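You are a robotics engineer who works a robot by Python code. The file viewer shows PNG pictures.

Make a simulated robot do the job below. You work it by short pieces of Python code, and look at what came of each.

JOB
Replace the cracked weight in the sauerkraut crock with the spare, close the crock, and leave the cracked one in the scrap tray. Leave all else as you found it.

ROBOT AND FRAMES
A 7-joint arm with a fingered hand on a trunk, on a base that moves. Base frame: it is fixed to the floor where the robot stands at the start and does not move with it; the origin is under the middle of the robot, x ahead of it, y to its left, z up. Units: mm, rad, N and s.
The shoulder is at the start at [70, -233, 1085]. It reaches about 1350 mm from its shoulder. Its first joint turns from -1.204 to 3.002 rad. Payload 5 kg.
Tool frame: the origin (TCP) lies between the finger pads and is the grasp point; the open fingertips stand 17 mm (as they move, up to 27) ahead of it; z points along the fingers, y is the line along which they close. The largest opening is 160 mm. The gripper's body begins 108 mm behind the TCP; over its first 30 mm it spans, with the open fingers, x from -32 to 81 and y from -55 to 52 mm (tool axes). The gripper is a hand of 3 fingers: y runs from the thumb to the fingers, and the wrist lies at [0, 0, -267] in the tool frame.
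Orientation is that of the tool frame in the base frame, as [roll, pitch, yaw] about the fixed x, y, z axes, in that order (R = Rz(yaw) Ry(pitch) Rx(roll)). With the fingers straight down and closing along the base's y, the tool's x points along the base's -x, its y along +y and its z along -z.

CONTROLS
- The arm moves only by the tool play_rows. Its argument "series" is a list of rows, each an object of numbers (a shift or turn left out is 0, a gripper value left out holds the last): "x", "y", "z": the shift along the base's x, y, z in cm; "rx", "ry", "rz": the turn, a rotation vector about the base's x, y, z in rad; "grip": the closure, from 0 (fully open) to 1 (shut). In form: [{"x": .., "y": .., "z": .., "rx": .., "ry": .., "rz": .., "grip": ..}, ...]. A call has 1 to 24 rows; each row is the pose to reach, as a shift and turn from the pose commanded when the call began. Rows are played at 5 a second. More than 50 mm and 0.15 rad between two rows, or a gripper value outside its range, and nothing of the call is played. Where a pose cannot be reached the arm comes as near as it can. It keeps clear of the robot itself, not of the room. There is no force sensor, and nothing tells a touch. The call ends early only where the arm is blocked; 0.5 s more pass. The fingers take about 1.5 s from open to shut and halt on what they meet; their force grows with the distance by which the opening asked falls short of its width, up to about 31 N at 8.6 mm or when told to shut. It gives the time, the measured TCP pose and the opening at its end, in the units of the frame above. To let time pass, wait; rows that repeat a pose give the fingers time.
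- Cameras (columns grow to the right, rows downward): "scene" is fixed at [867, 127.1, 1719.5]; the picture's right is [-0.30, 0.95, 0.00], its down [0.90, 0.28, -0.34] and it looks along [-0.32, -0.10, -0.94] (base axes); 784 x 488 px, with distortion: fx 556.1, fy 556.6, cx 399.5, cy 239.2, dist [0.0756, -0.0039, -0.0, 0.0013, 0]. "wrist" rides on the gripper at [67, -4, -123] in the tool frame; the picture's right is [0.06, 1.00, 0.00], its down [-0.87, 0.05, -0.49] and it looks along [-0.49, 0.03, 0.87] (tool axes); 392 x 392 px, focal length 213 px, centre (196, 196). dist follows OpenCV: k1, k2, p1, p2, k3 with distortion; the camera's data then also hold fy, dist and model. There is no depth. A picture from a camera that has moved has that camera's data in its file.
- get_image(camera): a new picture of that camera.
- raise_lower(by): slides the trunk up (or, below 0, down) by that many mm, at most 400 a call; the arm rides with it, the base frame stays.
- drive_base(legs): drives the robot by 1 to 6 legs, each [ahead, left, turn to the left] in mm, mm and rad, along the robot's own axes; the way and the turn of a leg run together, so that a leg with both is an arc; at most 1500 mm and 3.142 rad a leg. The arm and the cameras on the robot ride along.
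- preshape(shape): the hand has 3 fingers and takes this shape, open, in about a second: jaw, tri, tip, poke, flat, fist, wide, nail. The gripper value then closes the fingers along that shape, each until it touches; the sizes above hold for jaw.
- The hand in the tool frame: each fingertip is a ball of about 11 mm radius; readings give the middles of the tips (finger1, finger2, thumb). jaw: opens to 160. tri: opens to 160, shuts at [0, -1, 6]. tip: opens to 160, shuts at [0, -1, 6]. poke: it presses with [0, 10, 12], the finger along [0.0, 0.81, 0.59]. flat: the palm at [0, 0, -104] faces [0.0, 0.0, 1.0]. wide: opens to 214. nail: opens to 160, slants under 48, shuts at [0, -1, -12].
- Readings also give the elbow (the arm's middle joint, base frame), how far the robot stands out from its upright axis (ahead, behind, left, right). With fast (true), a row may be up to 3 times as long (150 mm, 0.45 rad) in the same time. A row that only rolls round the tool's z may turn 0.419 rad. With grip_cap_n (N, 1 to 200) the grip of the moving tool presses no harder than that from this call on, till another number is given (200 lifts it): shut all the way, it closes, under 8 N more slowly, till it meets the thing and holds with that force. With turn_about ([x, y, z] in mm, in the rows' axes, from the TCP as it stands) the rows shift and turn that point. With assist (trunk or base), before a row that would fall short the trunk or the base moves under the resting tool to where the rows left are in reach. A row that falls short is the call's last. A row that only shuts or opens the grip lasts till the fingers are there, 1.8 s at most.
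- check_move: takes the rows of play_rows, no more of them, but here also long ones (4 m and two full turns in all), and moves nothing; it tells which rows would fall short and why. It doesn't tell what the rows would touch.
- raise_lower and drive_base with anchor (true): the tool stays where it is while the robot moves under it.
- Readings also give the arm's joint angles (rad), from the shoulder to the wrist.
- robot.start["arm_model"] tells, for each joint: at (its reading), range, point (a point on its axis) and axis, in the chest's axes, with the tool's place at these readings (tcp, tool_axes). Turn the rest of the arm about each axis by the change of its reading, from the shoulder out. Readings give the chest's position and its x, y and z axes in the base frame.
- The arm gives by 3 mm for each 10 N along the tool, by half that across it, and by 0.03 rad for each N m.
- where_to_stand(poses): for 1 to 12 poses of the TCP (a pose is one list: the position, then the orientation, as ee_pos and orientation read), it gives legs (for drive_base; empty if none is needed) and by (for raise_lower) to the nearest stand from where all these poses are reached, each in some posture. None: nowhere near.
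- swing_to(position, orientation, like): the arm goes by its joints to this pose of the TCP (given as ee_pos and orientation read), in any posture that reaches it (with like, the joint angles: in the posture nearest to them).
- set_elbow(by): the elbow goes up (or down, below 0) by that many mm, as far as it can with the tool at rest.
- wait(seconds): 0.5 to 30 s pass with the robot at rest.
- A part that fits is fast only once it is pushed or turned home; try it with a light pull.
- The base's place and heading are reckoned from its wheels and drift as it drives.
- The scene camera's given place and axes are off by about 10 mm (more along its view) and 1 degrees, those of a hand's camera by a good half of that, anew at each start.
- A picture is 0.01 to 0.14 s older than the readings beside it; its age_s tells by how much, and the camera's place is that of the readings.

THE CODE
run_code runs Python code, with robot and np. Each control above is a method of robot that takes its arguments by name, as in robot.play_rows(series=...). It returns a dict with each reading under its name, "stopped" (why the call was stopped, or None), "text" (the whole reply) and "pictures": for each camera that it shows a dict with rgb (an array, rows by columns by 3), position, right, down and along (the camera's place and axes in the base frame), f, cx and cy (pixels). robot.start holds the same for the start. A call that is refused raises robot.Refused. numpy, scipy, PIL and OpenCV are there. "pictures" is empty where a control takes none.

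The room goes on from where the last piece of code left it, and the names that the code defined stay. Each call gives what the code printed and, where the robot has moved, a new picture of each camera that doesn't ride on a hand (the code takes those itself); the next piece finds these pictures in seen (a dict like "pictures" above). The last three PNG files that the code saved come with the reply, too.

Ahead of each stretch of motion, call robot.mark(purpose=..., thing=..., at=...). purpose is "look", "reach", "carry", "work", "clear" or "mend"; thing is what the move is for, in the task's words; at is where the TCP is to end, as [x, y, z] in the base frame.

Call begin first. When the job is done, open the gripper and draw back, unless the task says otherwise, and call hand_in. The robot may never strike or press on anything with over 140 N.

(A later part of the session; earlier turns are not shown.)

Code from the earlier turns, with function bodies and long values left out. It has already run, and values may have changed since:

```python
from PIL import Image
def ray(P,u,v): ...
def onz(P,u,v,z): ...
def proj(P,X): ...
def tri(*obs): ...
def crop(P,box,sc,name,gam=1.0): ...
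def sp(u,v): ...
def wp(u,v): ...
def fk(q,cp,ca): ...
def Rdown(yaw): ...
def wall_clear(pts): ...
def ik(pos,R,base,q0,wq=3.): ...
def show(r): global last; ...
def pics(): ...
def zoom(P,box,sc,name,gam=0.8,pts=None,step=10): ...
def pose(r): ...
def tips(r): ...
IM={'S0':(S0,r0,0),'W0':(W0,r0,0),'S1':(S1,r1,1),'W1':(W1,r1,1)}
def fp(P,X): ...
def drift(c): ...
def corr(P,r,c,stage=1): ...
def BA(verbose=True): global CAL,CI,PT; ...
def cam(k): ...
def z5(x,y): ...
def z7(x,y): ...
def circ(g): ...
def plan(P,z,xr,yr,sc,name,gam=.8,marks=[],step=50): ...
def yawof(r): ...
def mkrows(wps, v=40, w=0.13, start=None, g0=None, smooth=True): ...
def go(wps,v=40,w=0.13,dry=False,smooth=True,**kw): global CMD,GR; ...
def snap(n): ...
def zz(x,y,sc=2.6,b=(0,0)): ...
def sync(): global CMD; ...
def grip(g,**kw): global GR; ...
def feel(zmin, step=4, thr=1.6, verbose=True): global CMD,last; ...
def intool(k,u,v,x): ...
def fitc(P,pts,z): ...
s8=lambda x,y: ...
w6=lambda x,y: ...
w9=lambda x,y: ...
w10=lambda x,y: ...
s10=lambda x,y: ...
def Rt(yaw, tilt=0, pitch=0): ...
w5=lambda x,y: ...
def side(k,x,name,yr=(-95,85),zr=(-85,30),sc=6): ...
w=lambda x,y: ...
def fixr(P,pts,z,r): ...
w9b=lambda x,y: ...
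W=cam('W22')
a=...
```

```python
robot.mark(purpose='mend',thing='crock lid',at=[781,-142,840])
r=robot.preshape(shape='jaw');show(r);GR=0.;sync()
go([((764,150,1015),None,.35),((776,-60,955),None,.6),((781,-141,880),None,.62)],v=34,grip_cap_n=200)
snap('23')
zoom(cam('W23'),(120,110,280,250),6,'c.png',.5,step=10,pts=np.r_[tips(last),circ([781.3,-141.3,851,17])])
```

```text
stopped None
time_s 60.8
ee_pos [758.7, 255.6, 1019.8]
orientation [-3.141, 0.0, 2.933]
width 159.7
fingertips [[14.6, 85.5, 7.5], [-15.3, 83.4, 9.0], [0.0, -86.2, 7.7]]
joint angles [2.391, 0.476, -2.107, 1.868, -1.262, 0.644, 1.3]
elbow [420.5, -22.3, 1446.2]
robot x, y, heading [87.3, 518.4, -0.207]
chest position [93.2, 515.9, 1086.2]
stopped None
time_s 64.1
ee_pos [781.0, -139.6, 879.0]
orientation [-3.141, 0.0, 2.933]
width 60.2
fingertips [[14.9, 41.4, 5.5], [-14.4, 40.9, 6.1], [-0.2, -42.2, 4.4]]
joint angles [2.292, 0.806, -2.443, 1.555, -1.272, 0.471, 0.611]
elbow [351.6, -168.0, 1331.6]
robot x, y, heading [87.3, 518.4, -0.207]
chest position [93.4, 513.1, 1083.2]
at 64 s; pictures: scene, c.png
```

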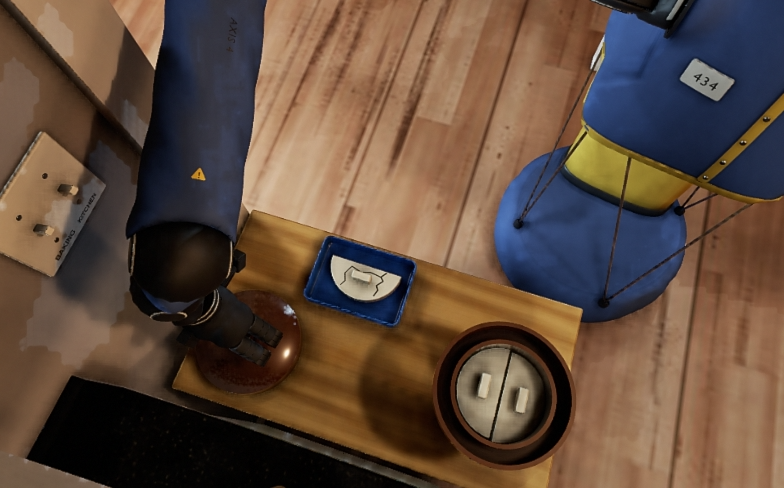

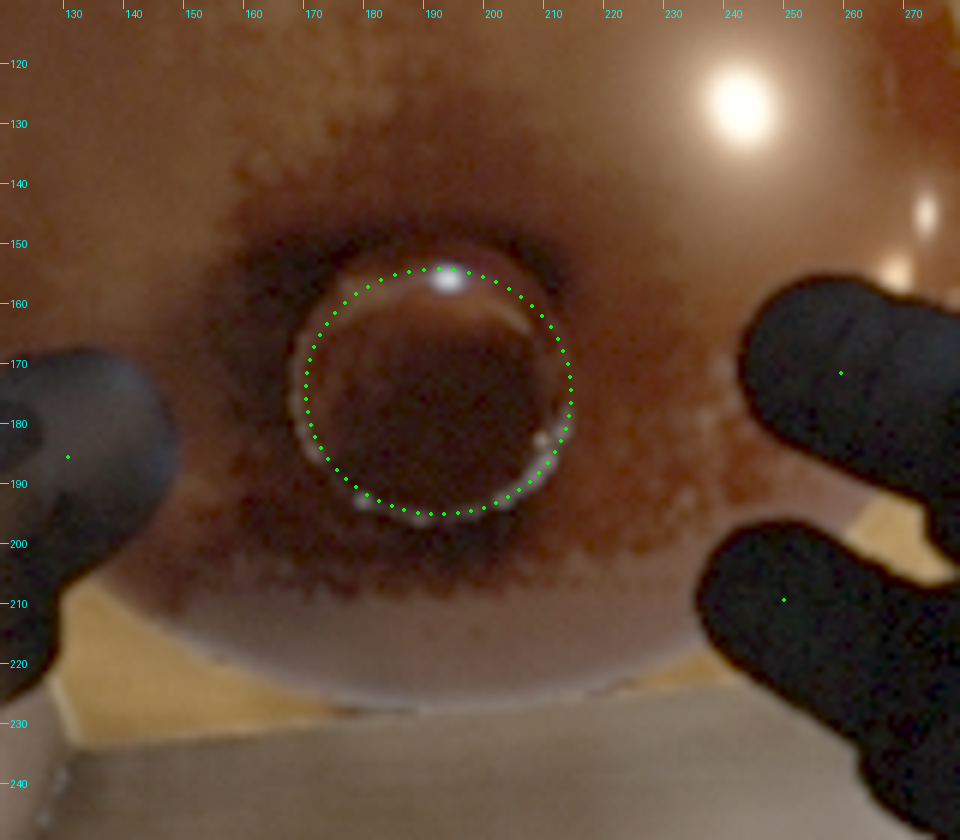

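```python
sync()
go([((781.5,-142.8,839),None,None)],v=14)
grip(1.0)
print(tips(last))
snap('24')
zoom(cam('W24'),(120,110,280,250),6,'c.png',.5,step=10,pts=tips(last))
```

```text
stopped None
time_s 65.1
ee_pos [781.3, -142.3, 842.6]
orientation [3.141, 0.003, 2.933]
width 60.1
fingertips [[14.9, 41.4, 5.5], [-14.4, 40.9, 6.1], [-0.2, -42.2, 4.4]]
joint angles [2.208, 0.845, -2.374, 1.552, -1.278, 0.405, 0.607]
elbow [357.4, -185.2, 1294.9]
robot x, y, heading [87.3, 518.4, -0.207]
chest position [93.2, 514.2, 1085.5]
stopped None
time_s 66.2
ee_pos [781.9, -142.9, 843.9]
orientation [3.141, 0.003, 2.933]
width 42.4
fingertips [[15.7, 34.8, 7.0], [-15.5, 34.6, 7.2], [-0.1, -32.9, 6.2]]
joint angles [2.208, 0.843, -2.374, 1.548, -1.279, 0.407, 0.606]
elbow [355.0, -185.4, 1294.3]
robot x, y, heading [87.3, 518.4, -0.207]
chest position [93.0, 515.0, 1086.5]
[[ 773.8 -105.6  836.9]
 [ 804.3 -112.3  836.8]
 [ 775.2 -175.1  837.7]]
at 66 s; pictures: scene, c.png
```

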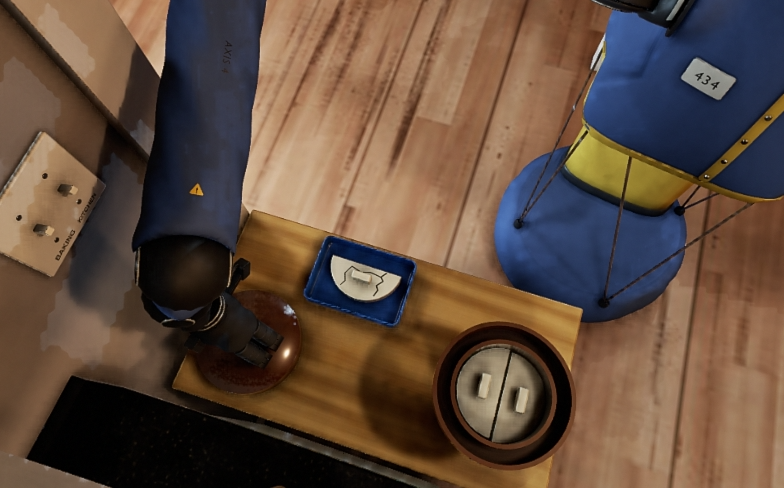

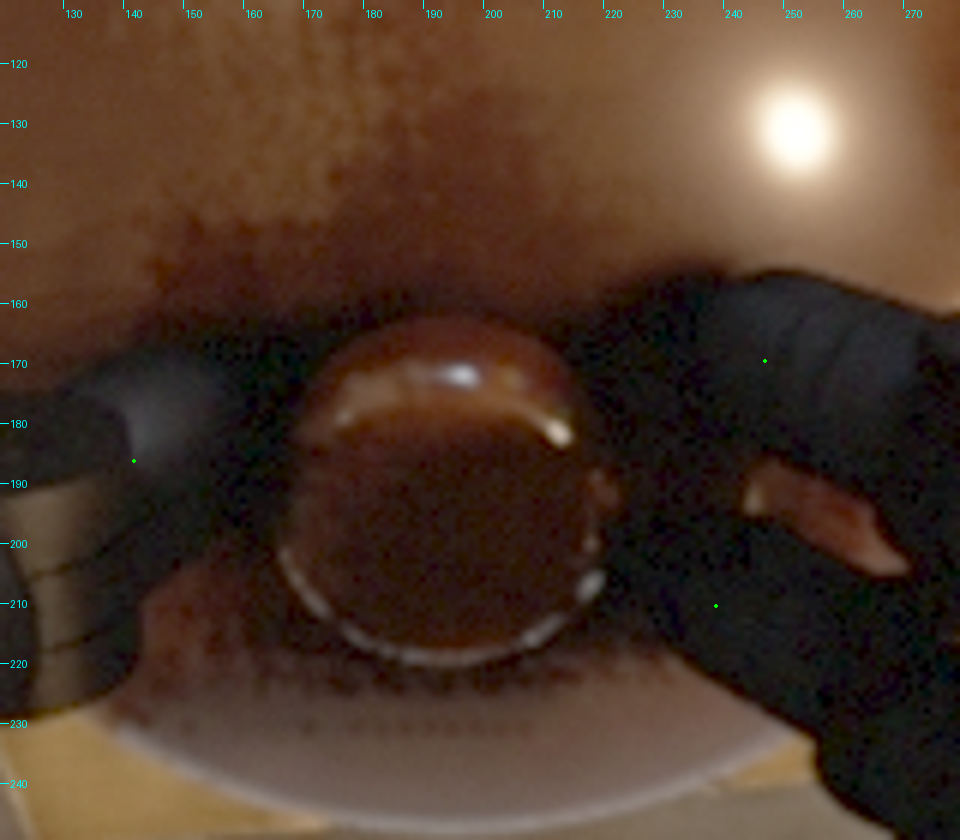

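```python
r=robot.play_rows(series=[dict(z=.4,grip=1.),dict(z=.6,grip=1.)]+[dict(z=.6,grip=1.)]*4);show(r)
print(tips(last))
snap('25')
zoom(cam('W25'),(120,110,280,250),6,'c.png',.5,step=10,pts=tips(last))
```

```text
stopped None
time_s 67.9
ee_pos [783.0, -143.0, 843.9]
orientation [-3.14, 0.0, 2.934]
width 27.0
fingertips [[13.9, 22.5, 6.0], [-14.9, 19.5, 5.7], [-0.7, -26.8, 4.3]]
joint angles [2.21, 0.843, -2.374, 1.55, -1.285, 0.407, 0.606]
elbow [356.6, -184.5, 1302.3]
robot x, y, heading [87.2, 518.4, -0.207]
chest position [93.3, 513.1, 1085.7]
[[ 774.  -118.1  837.9]
 [ 801.6 -127.   838.2]
 [ 778.2 -169.4  839.6]]
at 68 s; pictures: scene, c.png
```

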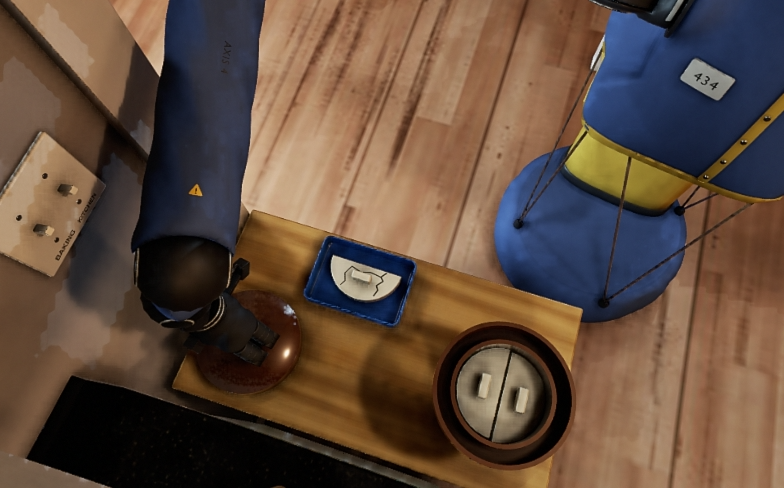

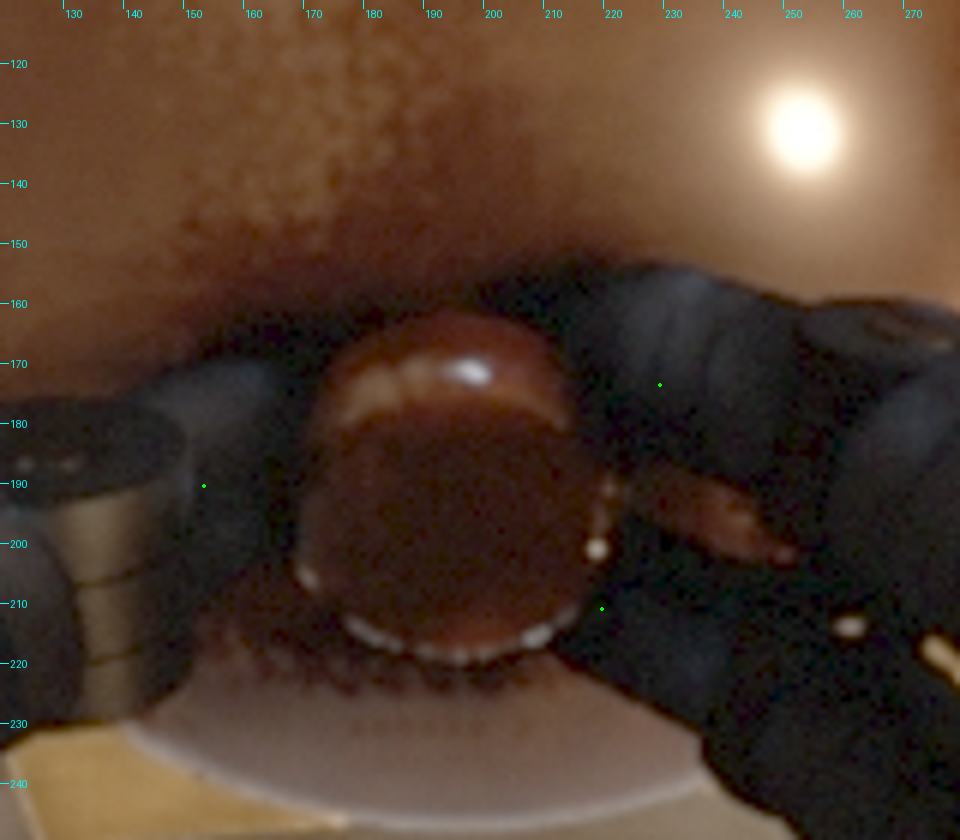

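```python
sync()
robot.mark(purpose='carry',thing='crock lid',at=[758,259,980])
go([((783,-142.5,861),None,1.)],v=4)
snap('26')
zoom(cam('W26'),(0,0,392,392),2.6,'c.png',.55,step=20)
```

```text
stopped None
time_s 69.8
ee_pos [781.9, -142.3, 862.3]
orientation [-3.14, 0.0, 2.934]
width 27.0
fingertips [[13.9, 22.5, 6.0], [-14.9, 19.5, 5.7], [-0.7, -26.8, 4.3]]
joint angles [2.231, 0.84, -2.365, 1.548, -1.309, 0.417, 0.599]
elbow [352.7, -180.5, 1307.7]
robot x, y, heading [87.2, 518.4, -0.207]
chest position [93.8, 512.7, 1085.7]
at 70 s; pictures: scene, c.png
```

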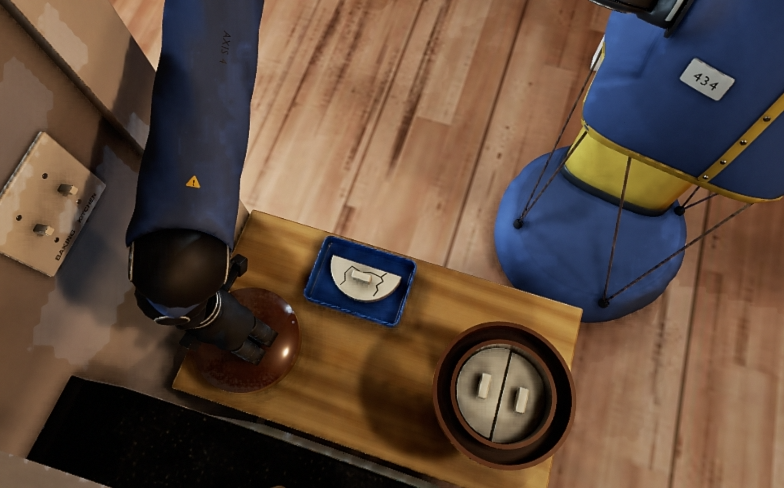

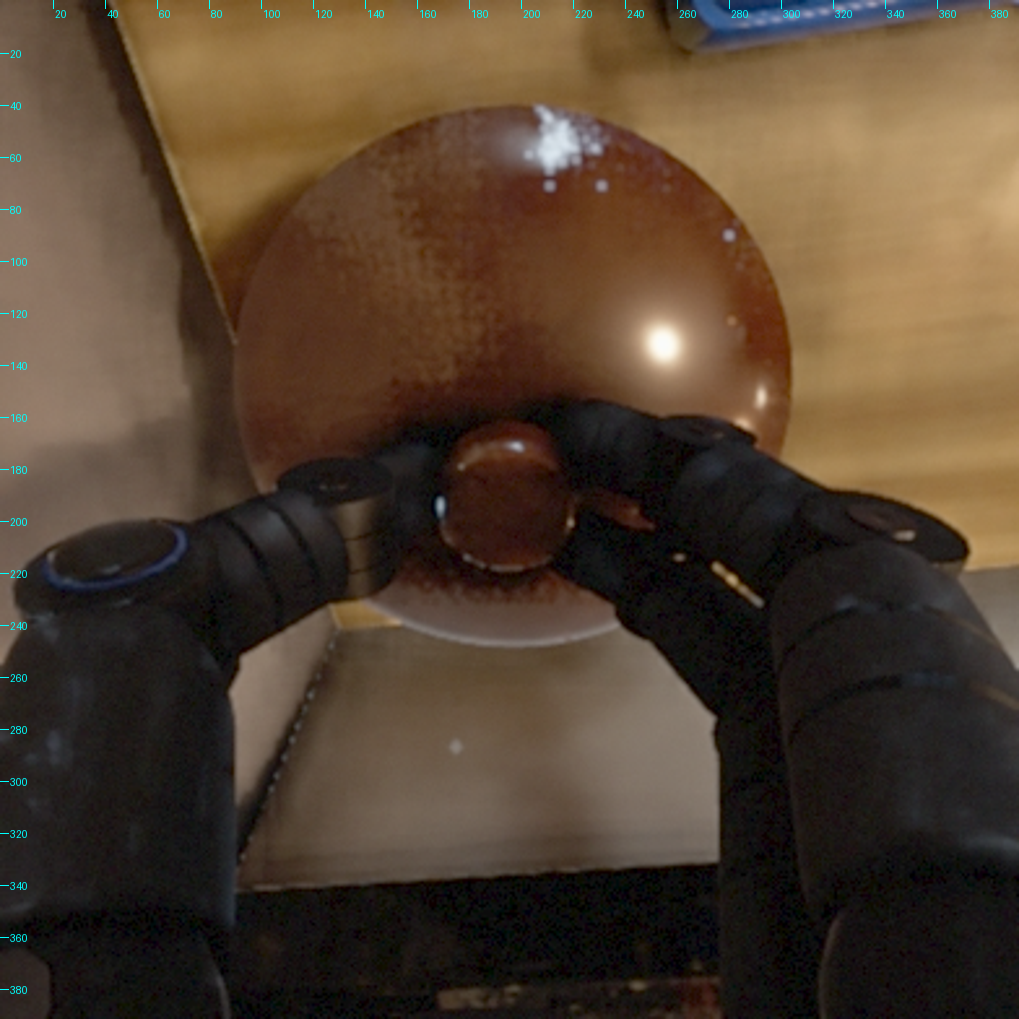

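```python
sync()
wp_=[((780,-130,920),None,None),((777,-75,995),None,None),((769,40,1036),None,None),((760,200,1038),None,None),((757.7,259.5,1020),None,None)]
for v in (24,25,26,27,28):
    if len(mkrows(wp_,v)[0])<=24:break
print(v);go(wp_,v=v)
snap('27')
W=cam('W27');p=pose(last)[0]
zoom(W,(0,0,392,392),2.6,'c.png',.7,step=20,pts=np.r_[circ(CI['rim'])])
zoom(cam('S27'),(420,300,600,488),5,'b.png',.7)
```

```text
24
stopped None
time_s 74.7
ee_pos [756.0, 259.7, 1019.8]
orientation [-3.138, 0.0, 2.934]
width 26.9
fingertips [[13.9, 22.5, 6.0], [-14.9, 19.5, 5.7], [-0.7, -26.8, 4.3]]
joint angles [2.389, 0.476, -2.094, 1.874, -1.267, 0.642, 1.309]
elbow [426.1, -19.7, 1445.9]
robot x, y, heading [87.2, 518.4, -0.207]
chest position [93.3, 515.2, 1084.4]
at 75 s; pictures: scene, c.png, b.png
```

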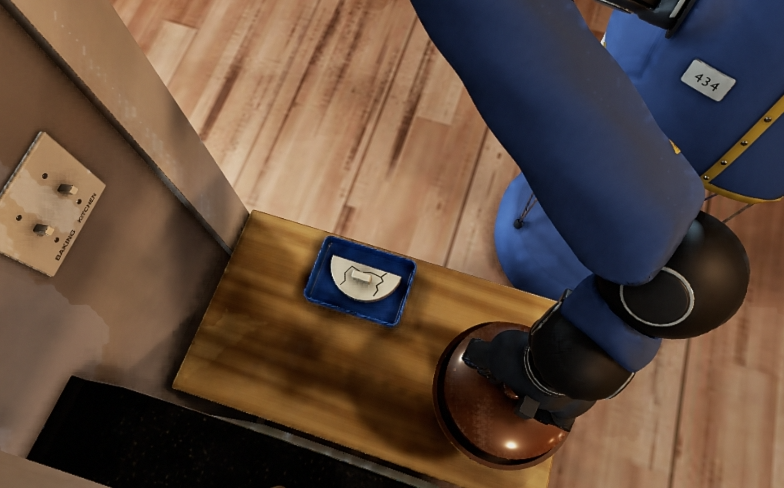

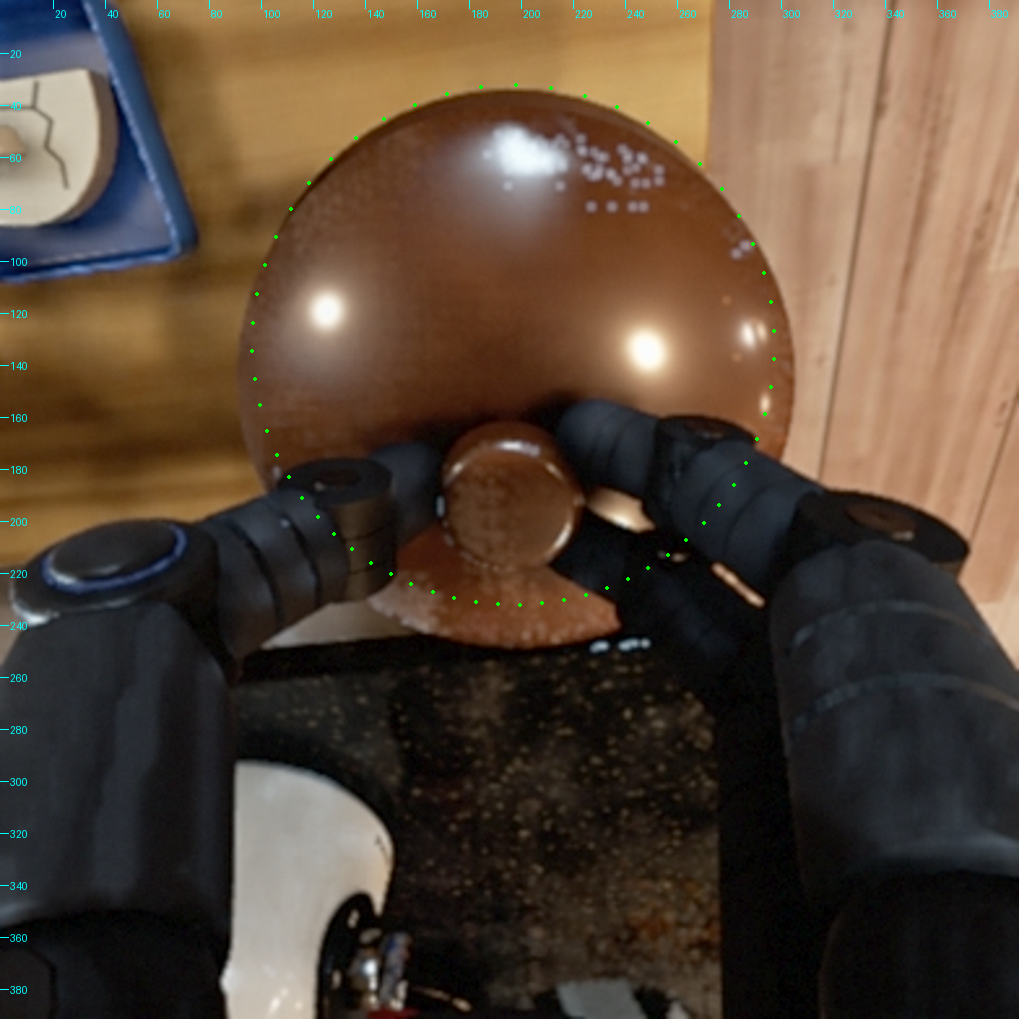

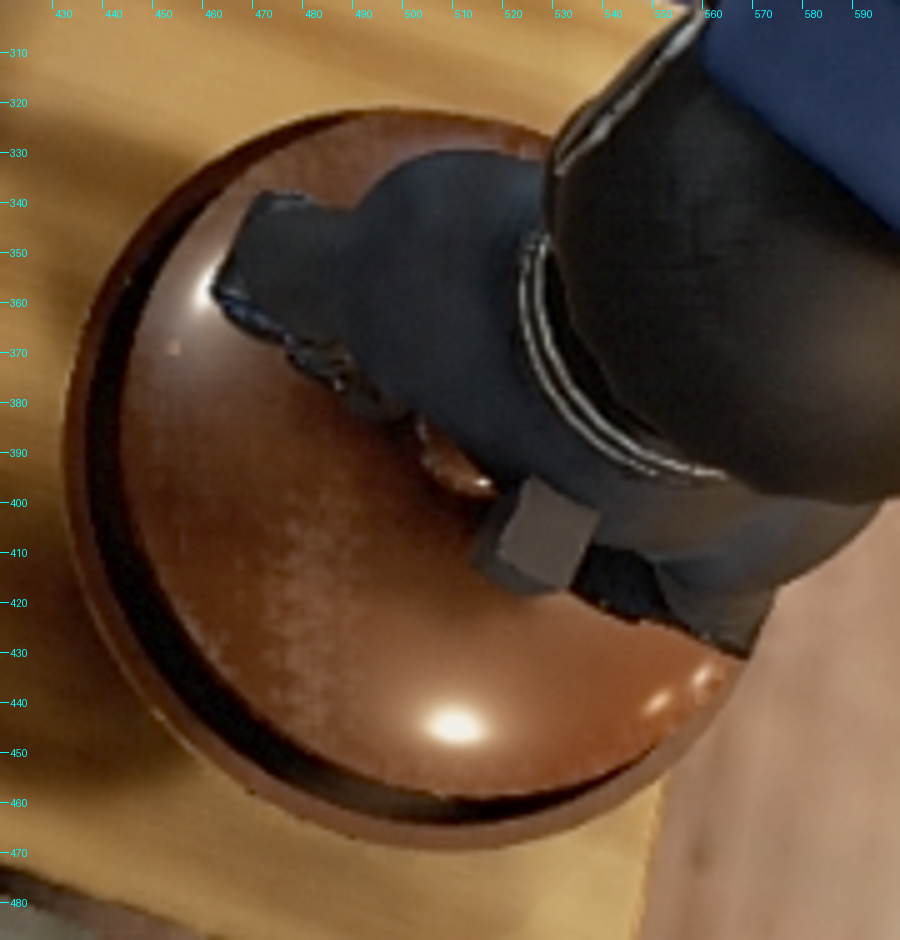

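```python
sync()
go([((758,258.7,1010),None,None),((758,258.7,995),None,None),((758,258.7,978),None,None)],v=8)
snap('28')
zoom(cam('W28'),(0,0,392,392),2.6,'c.png',.7,step=20)
```

```text
stopped None
time_s 76.6
ee_pos [757.8, 259.1, 980.1]
orientation [-3.136, 0.0, 2.934]
width 26.6
fingertips [[13.9, 22.5, 6.0], [-14.9, 19.5, 5.7], [-0.2, -24.2, 3.8]]
joint angles [2.342, 0.487, -2.103, 1.904, -1.236, 0.581, 1.339]
elbow [437.1, -28.4, 1428.7]
robot x, y, heading [87.3, 518.4, -0.207]
chest position [93.0, 516.4, 1084.7]
at 77 s; pictures: scene, c.png
```

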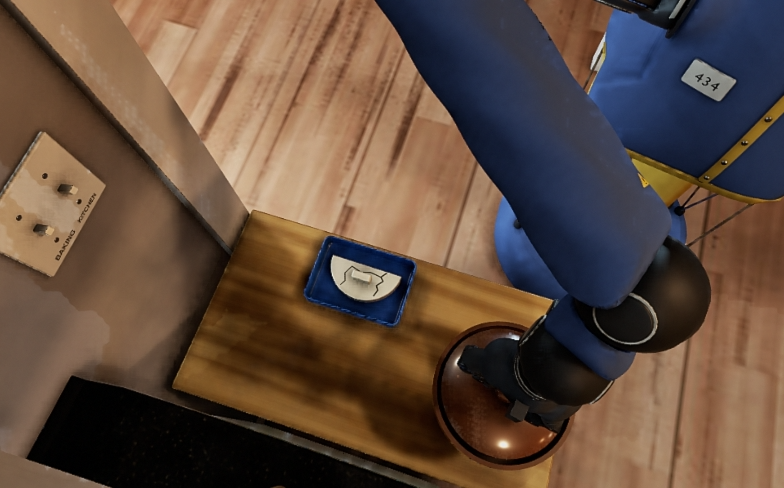

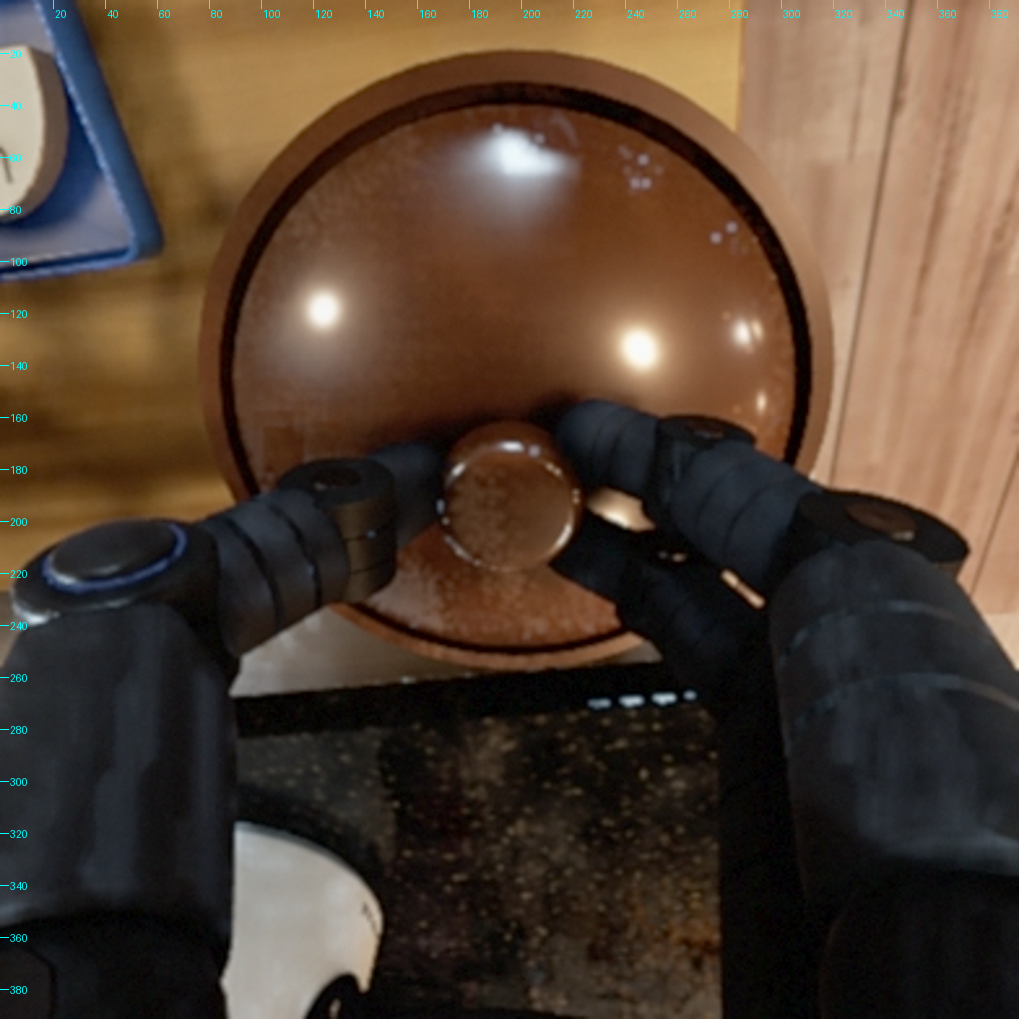

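```python
robot.mark(purpose='clear',thing='crock lid',at=[560,250,1090])
r=robot.play_rows(series=[dict(z=.15,grip=.9),dict(z=.25,grip=.65),dict(z=.3,grip=.6),dict(z=.3,grip=.6),dict(z=.4,grip=.6)]);GR=.6;show(r);sync()
if last['width']>50:
    go([((757,259,1015),None,.5),((710,257,1065),None,.2),((560,250,1090),None,0.)],v=34)
snap('29')
a=np.concatenate([np.array(Image.fromarray(IM[k][0]['rgb'][200:488,160:600]).resize((1100,720),Image.BICUBIC)) for k in ('S0','S29')],0);Image.fromarray(a).save('a.png')
zoom(cam('W29'),(0,0,392,392),2.6,'c.png',.7,step=20,pts=np.r_[[PT['knob']]])
```

```text
stopped None
time_s 78.7
ee_pos [758.6, 258.1, 983.9]
orientation [-3.139, 0.0, 2.935]
width 62.9
fingertips [[15.5, 41.6, 6.9], [-15.1, 42.5, 5.8], [-1.2, -42.9, 5.5]]
joint angles [2.342, 0.489, -2.101, 1.901, -1.237, 0.585, 1.333]
elbow [436.7, -28.5, 1430.0]
robot x, y, heading [87.3, 518.4, -0.207]
chest position [92.6, 516.4, 1084.7]
stopped None
time_s 81.1
ee_pos [560.5, 250.1, 1088.7]
orientation [-3.138, 0.0, 2.935]
width 160.0
fingertips [[15.0, 89.6, 6.1], [-16.0, 90.1, 6.1], [-0.1, -91.4, 4.8]]
joint angles [2.66, 0.67, -2.03, 2.251, -1.267, 0.801, 1.511]
elbow [271.2, -81.8, 1486.8]
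robot x, y, heading [87.3, 518.4, -0.207]
chest position [93.3, 515.6, 1085.3]
at 81 s; pictures: scene, a.png, c.png
```

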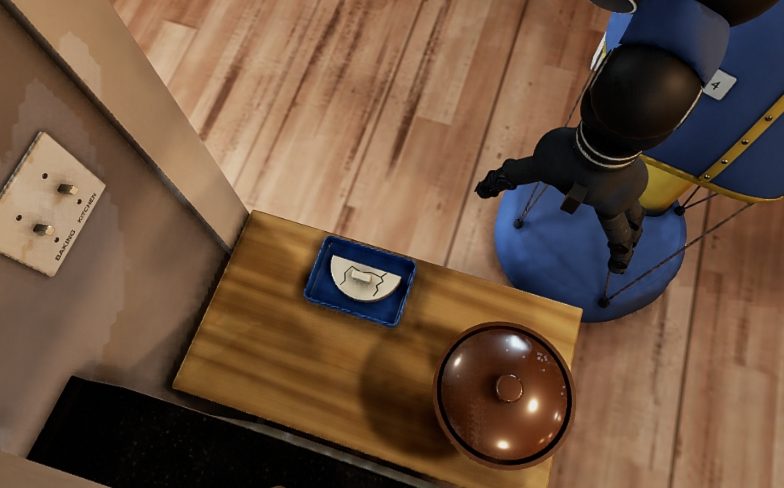

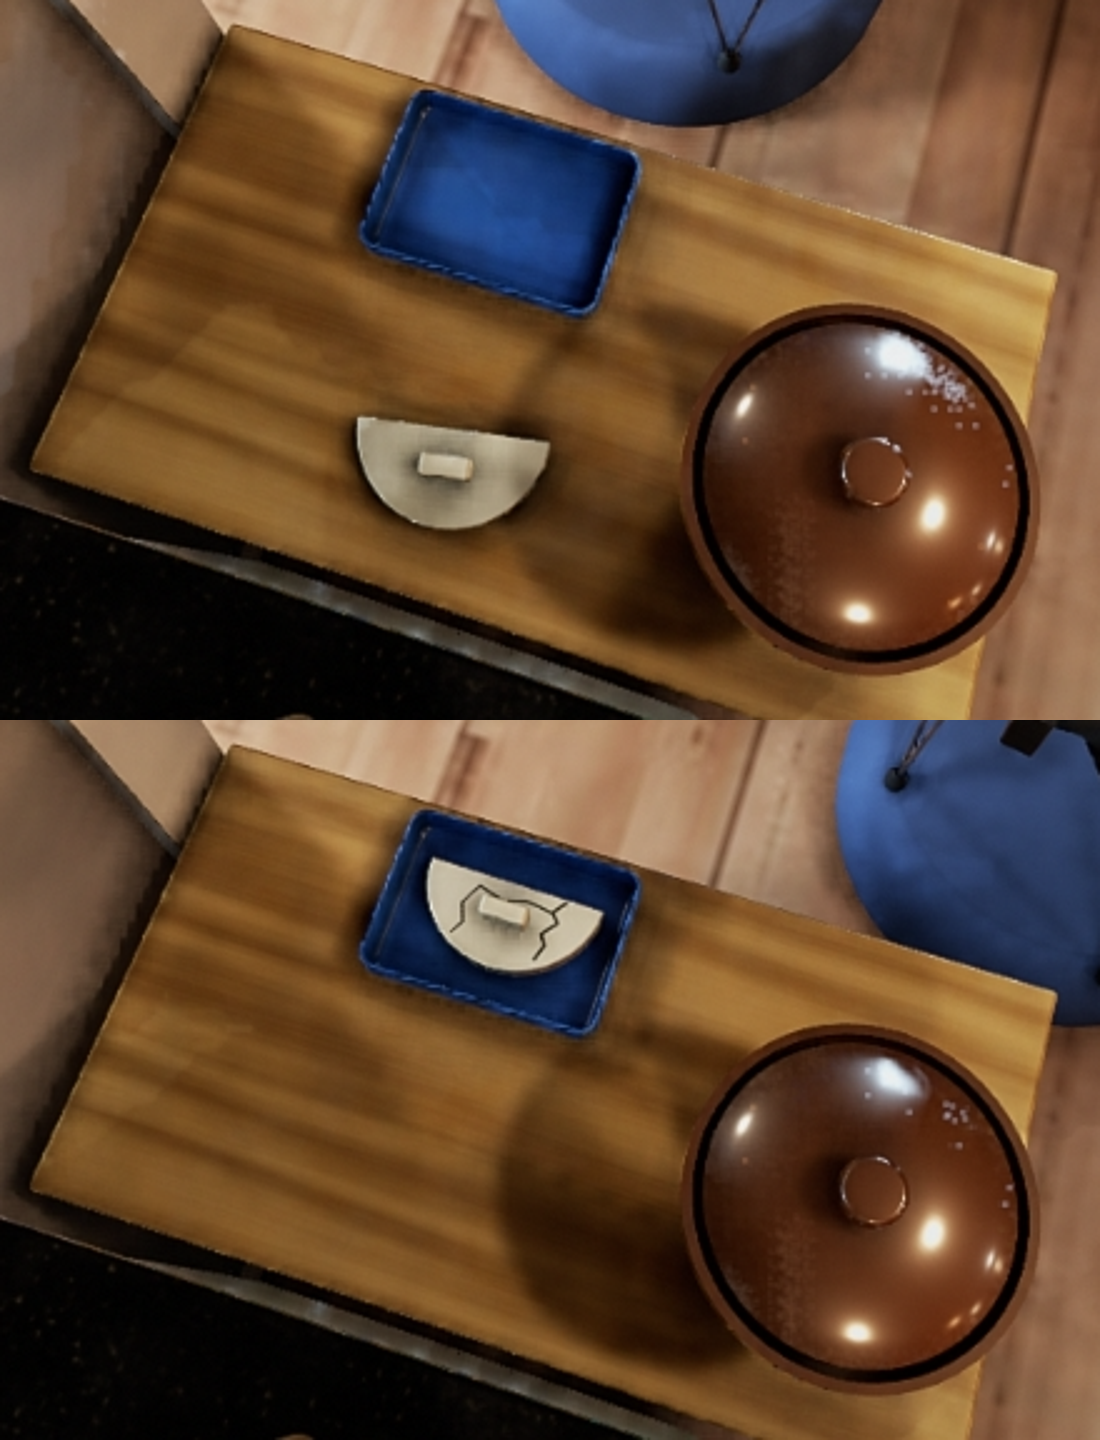

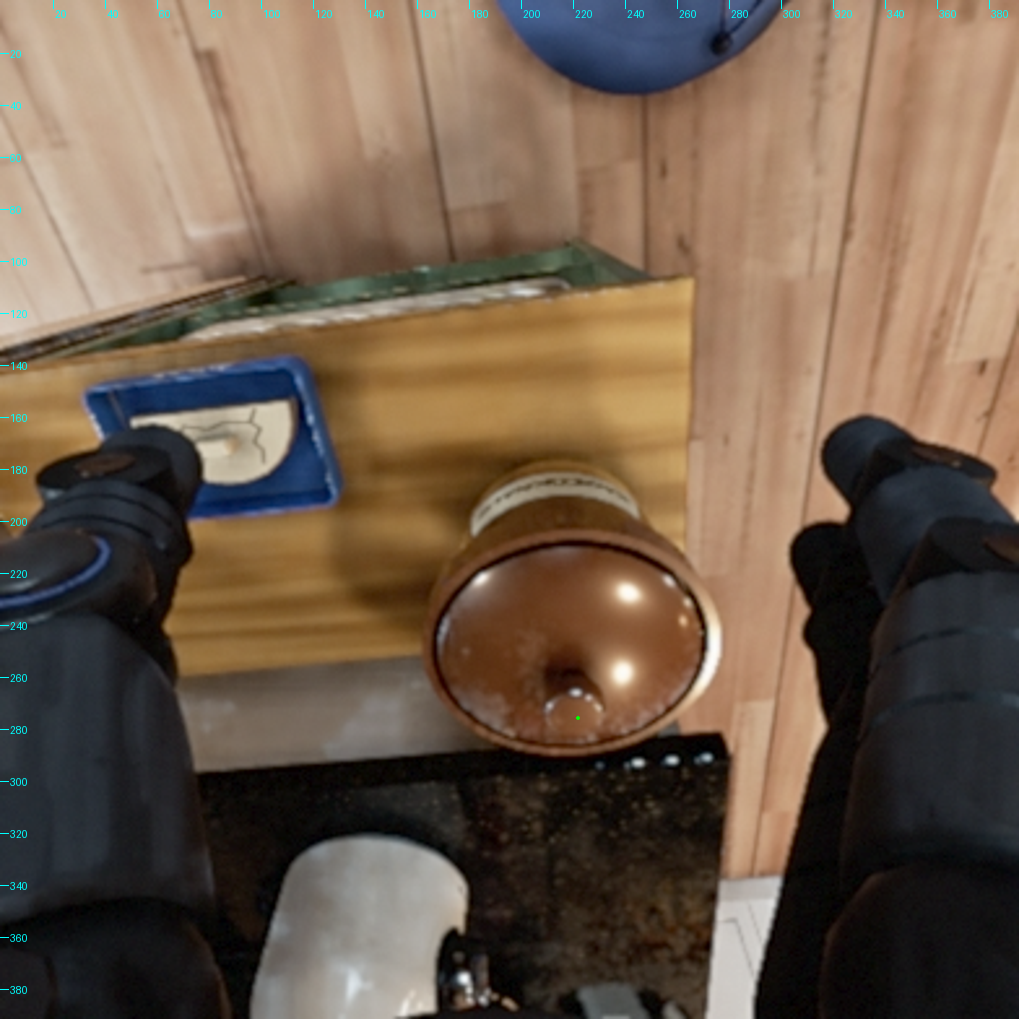

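Request:
hand_in()

```text
Handed in.
```

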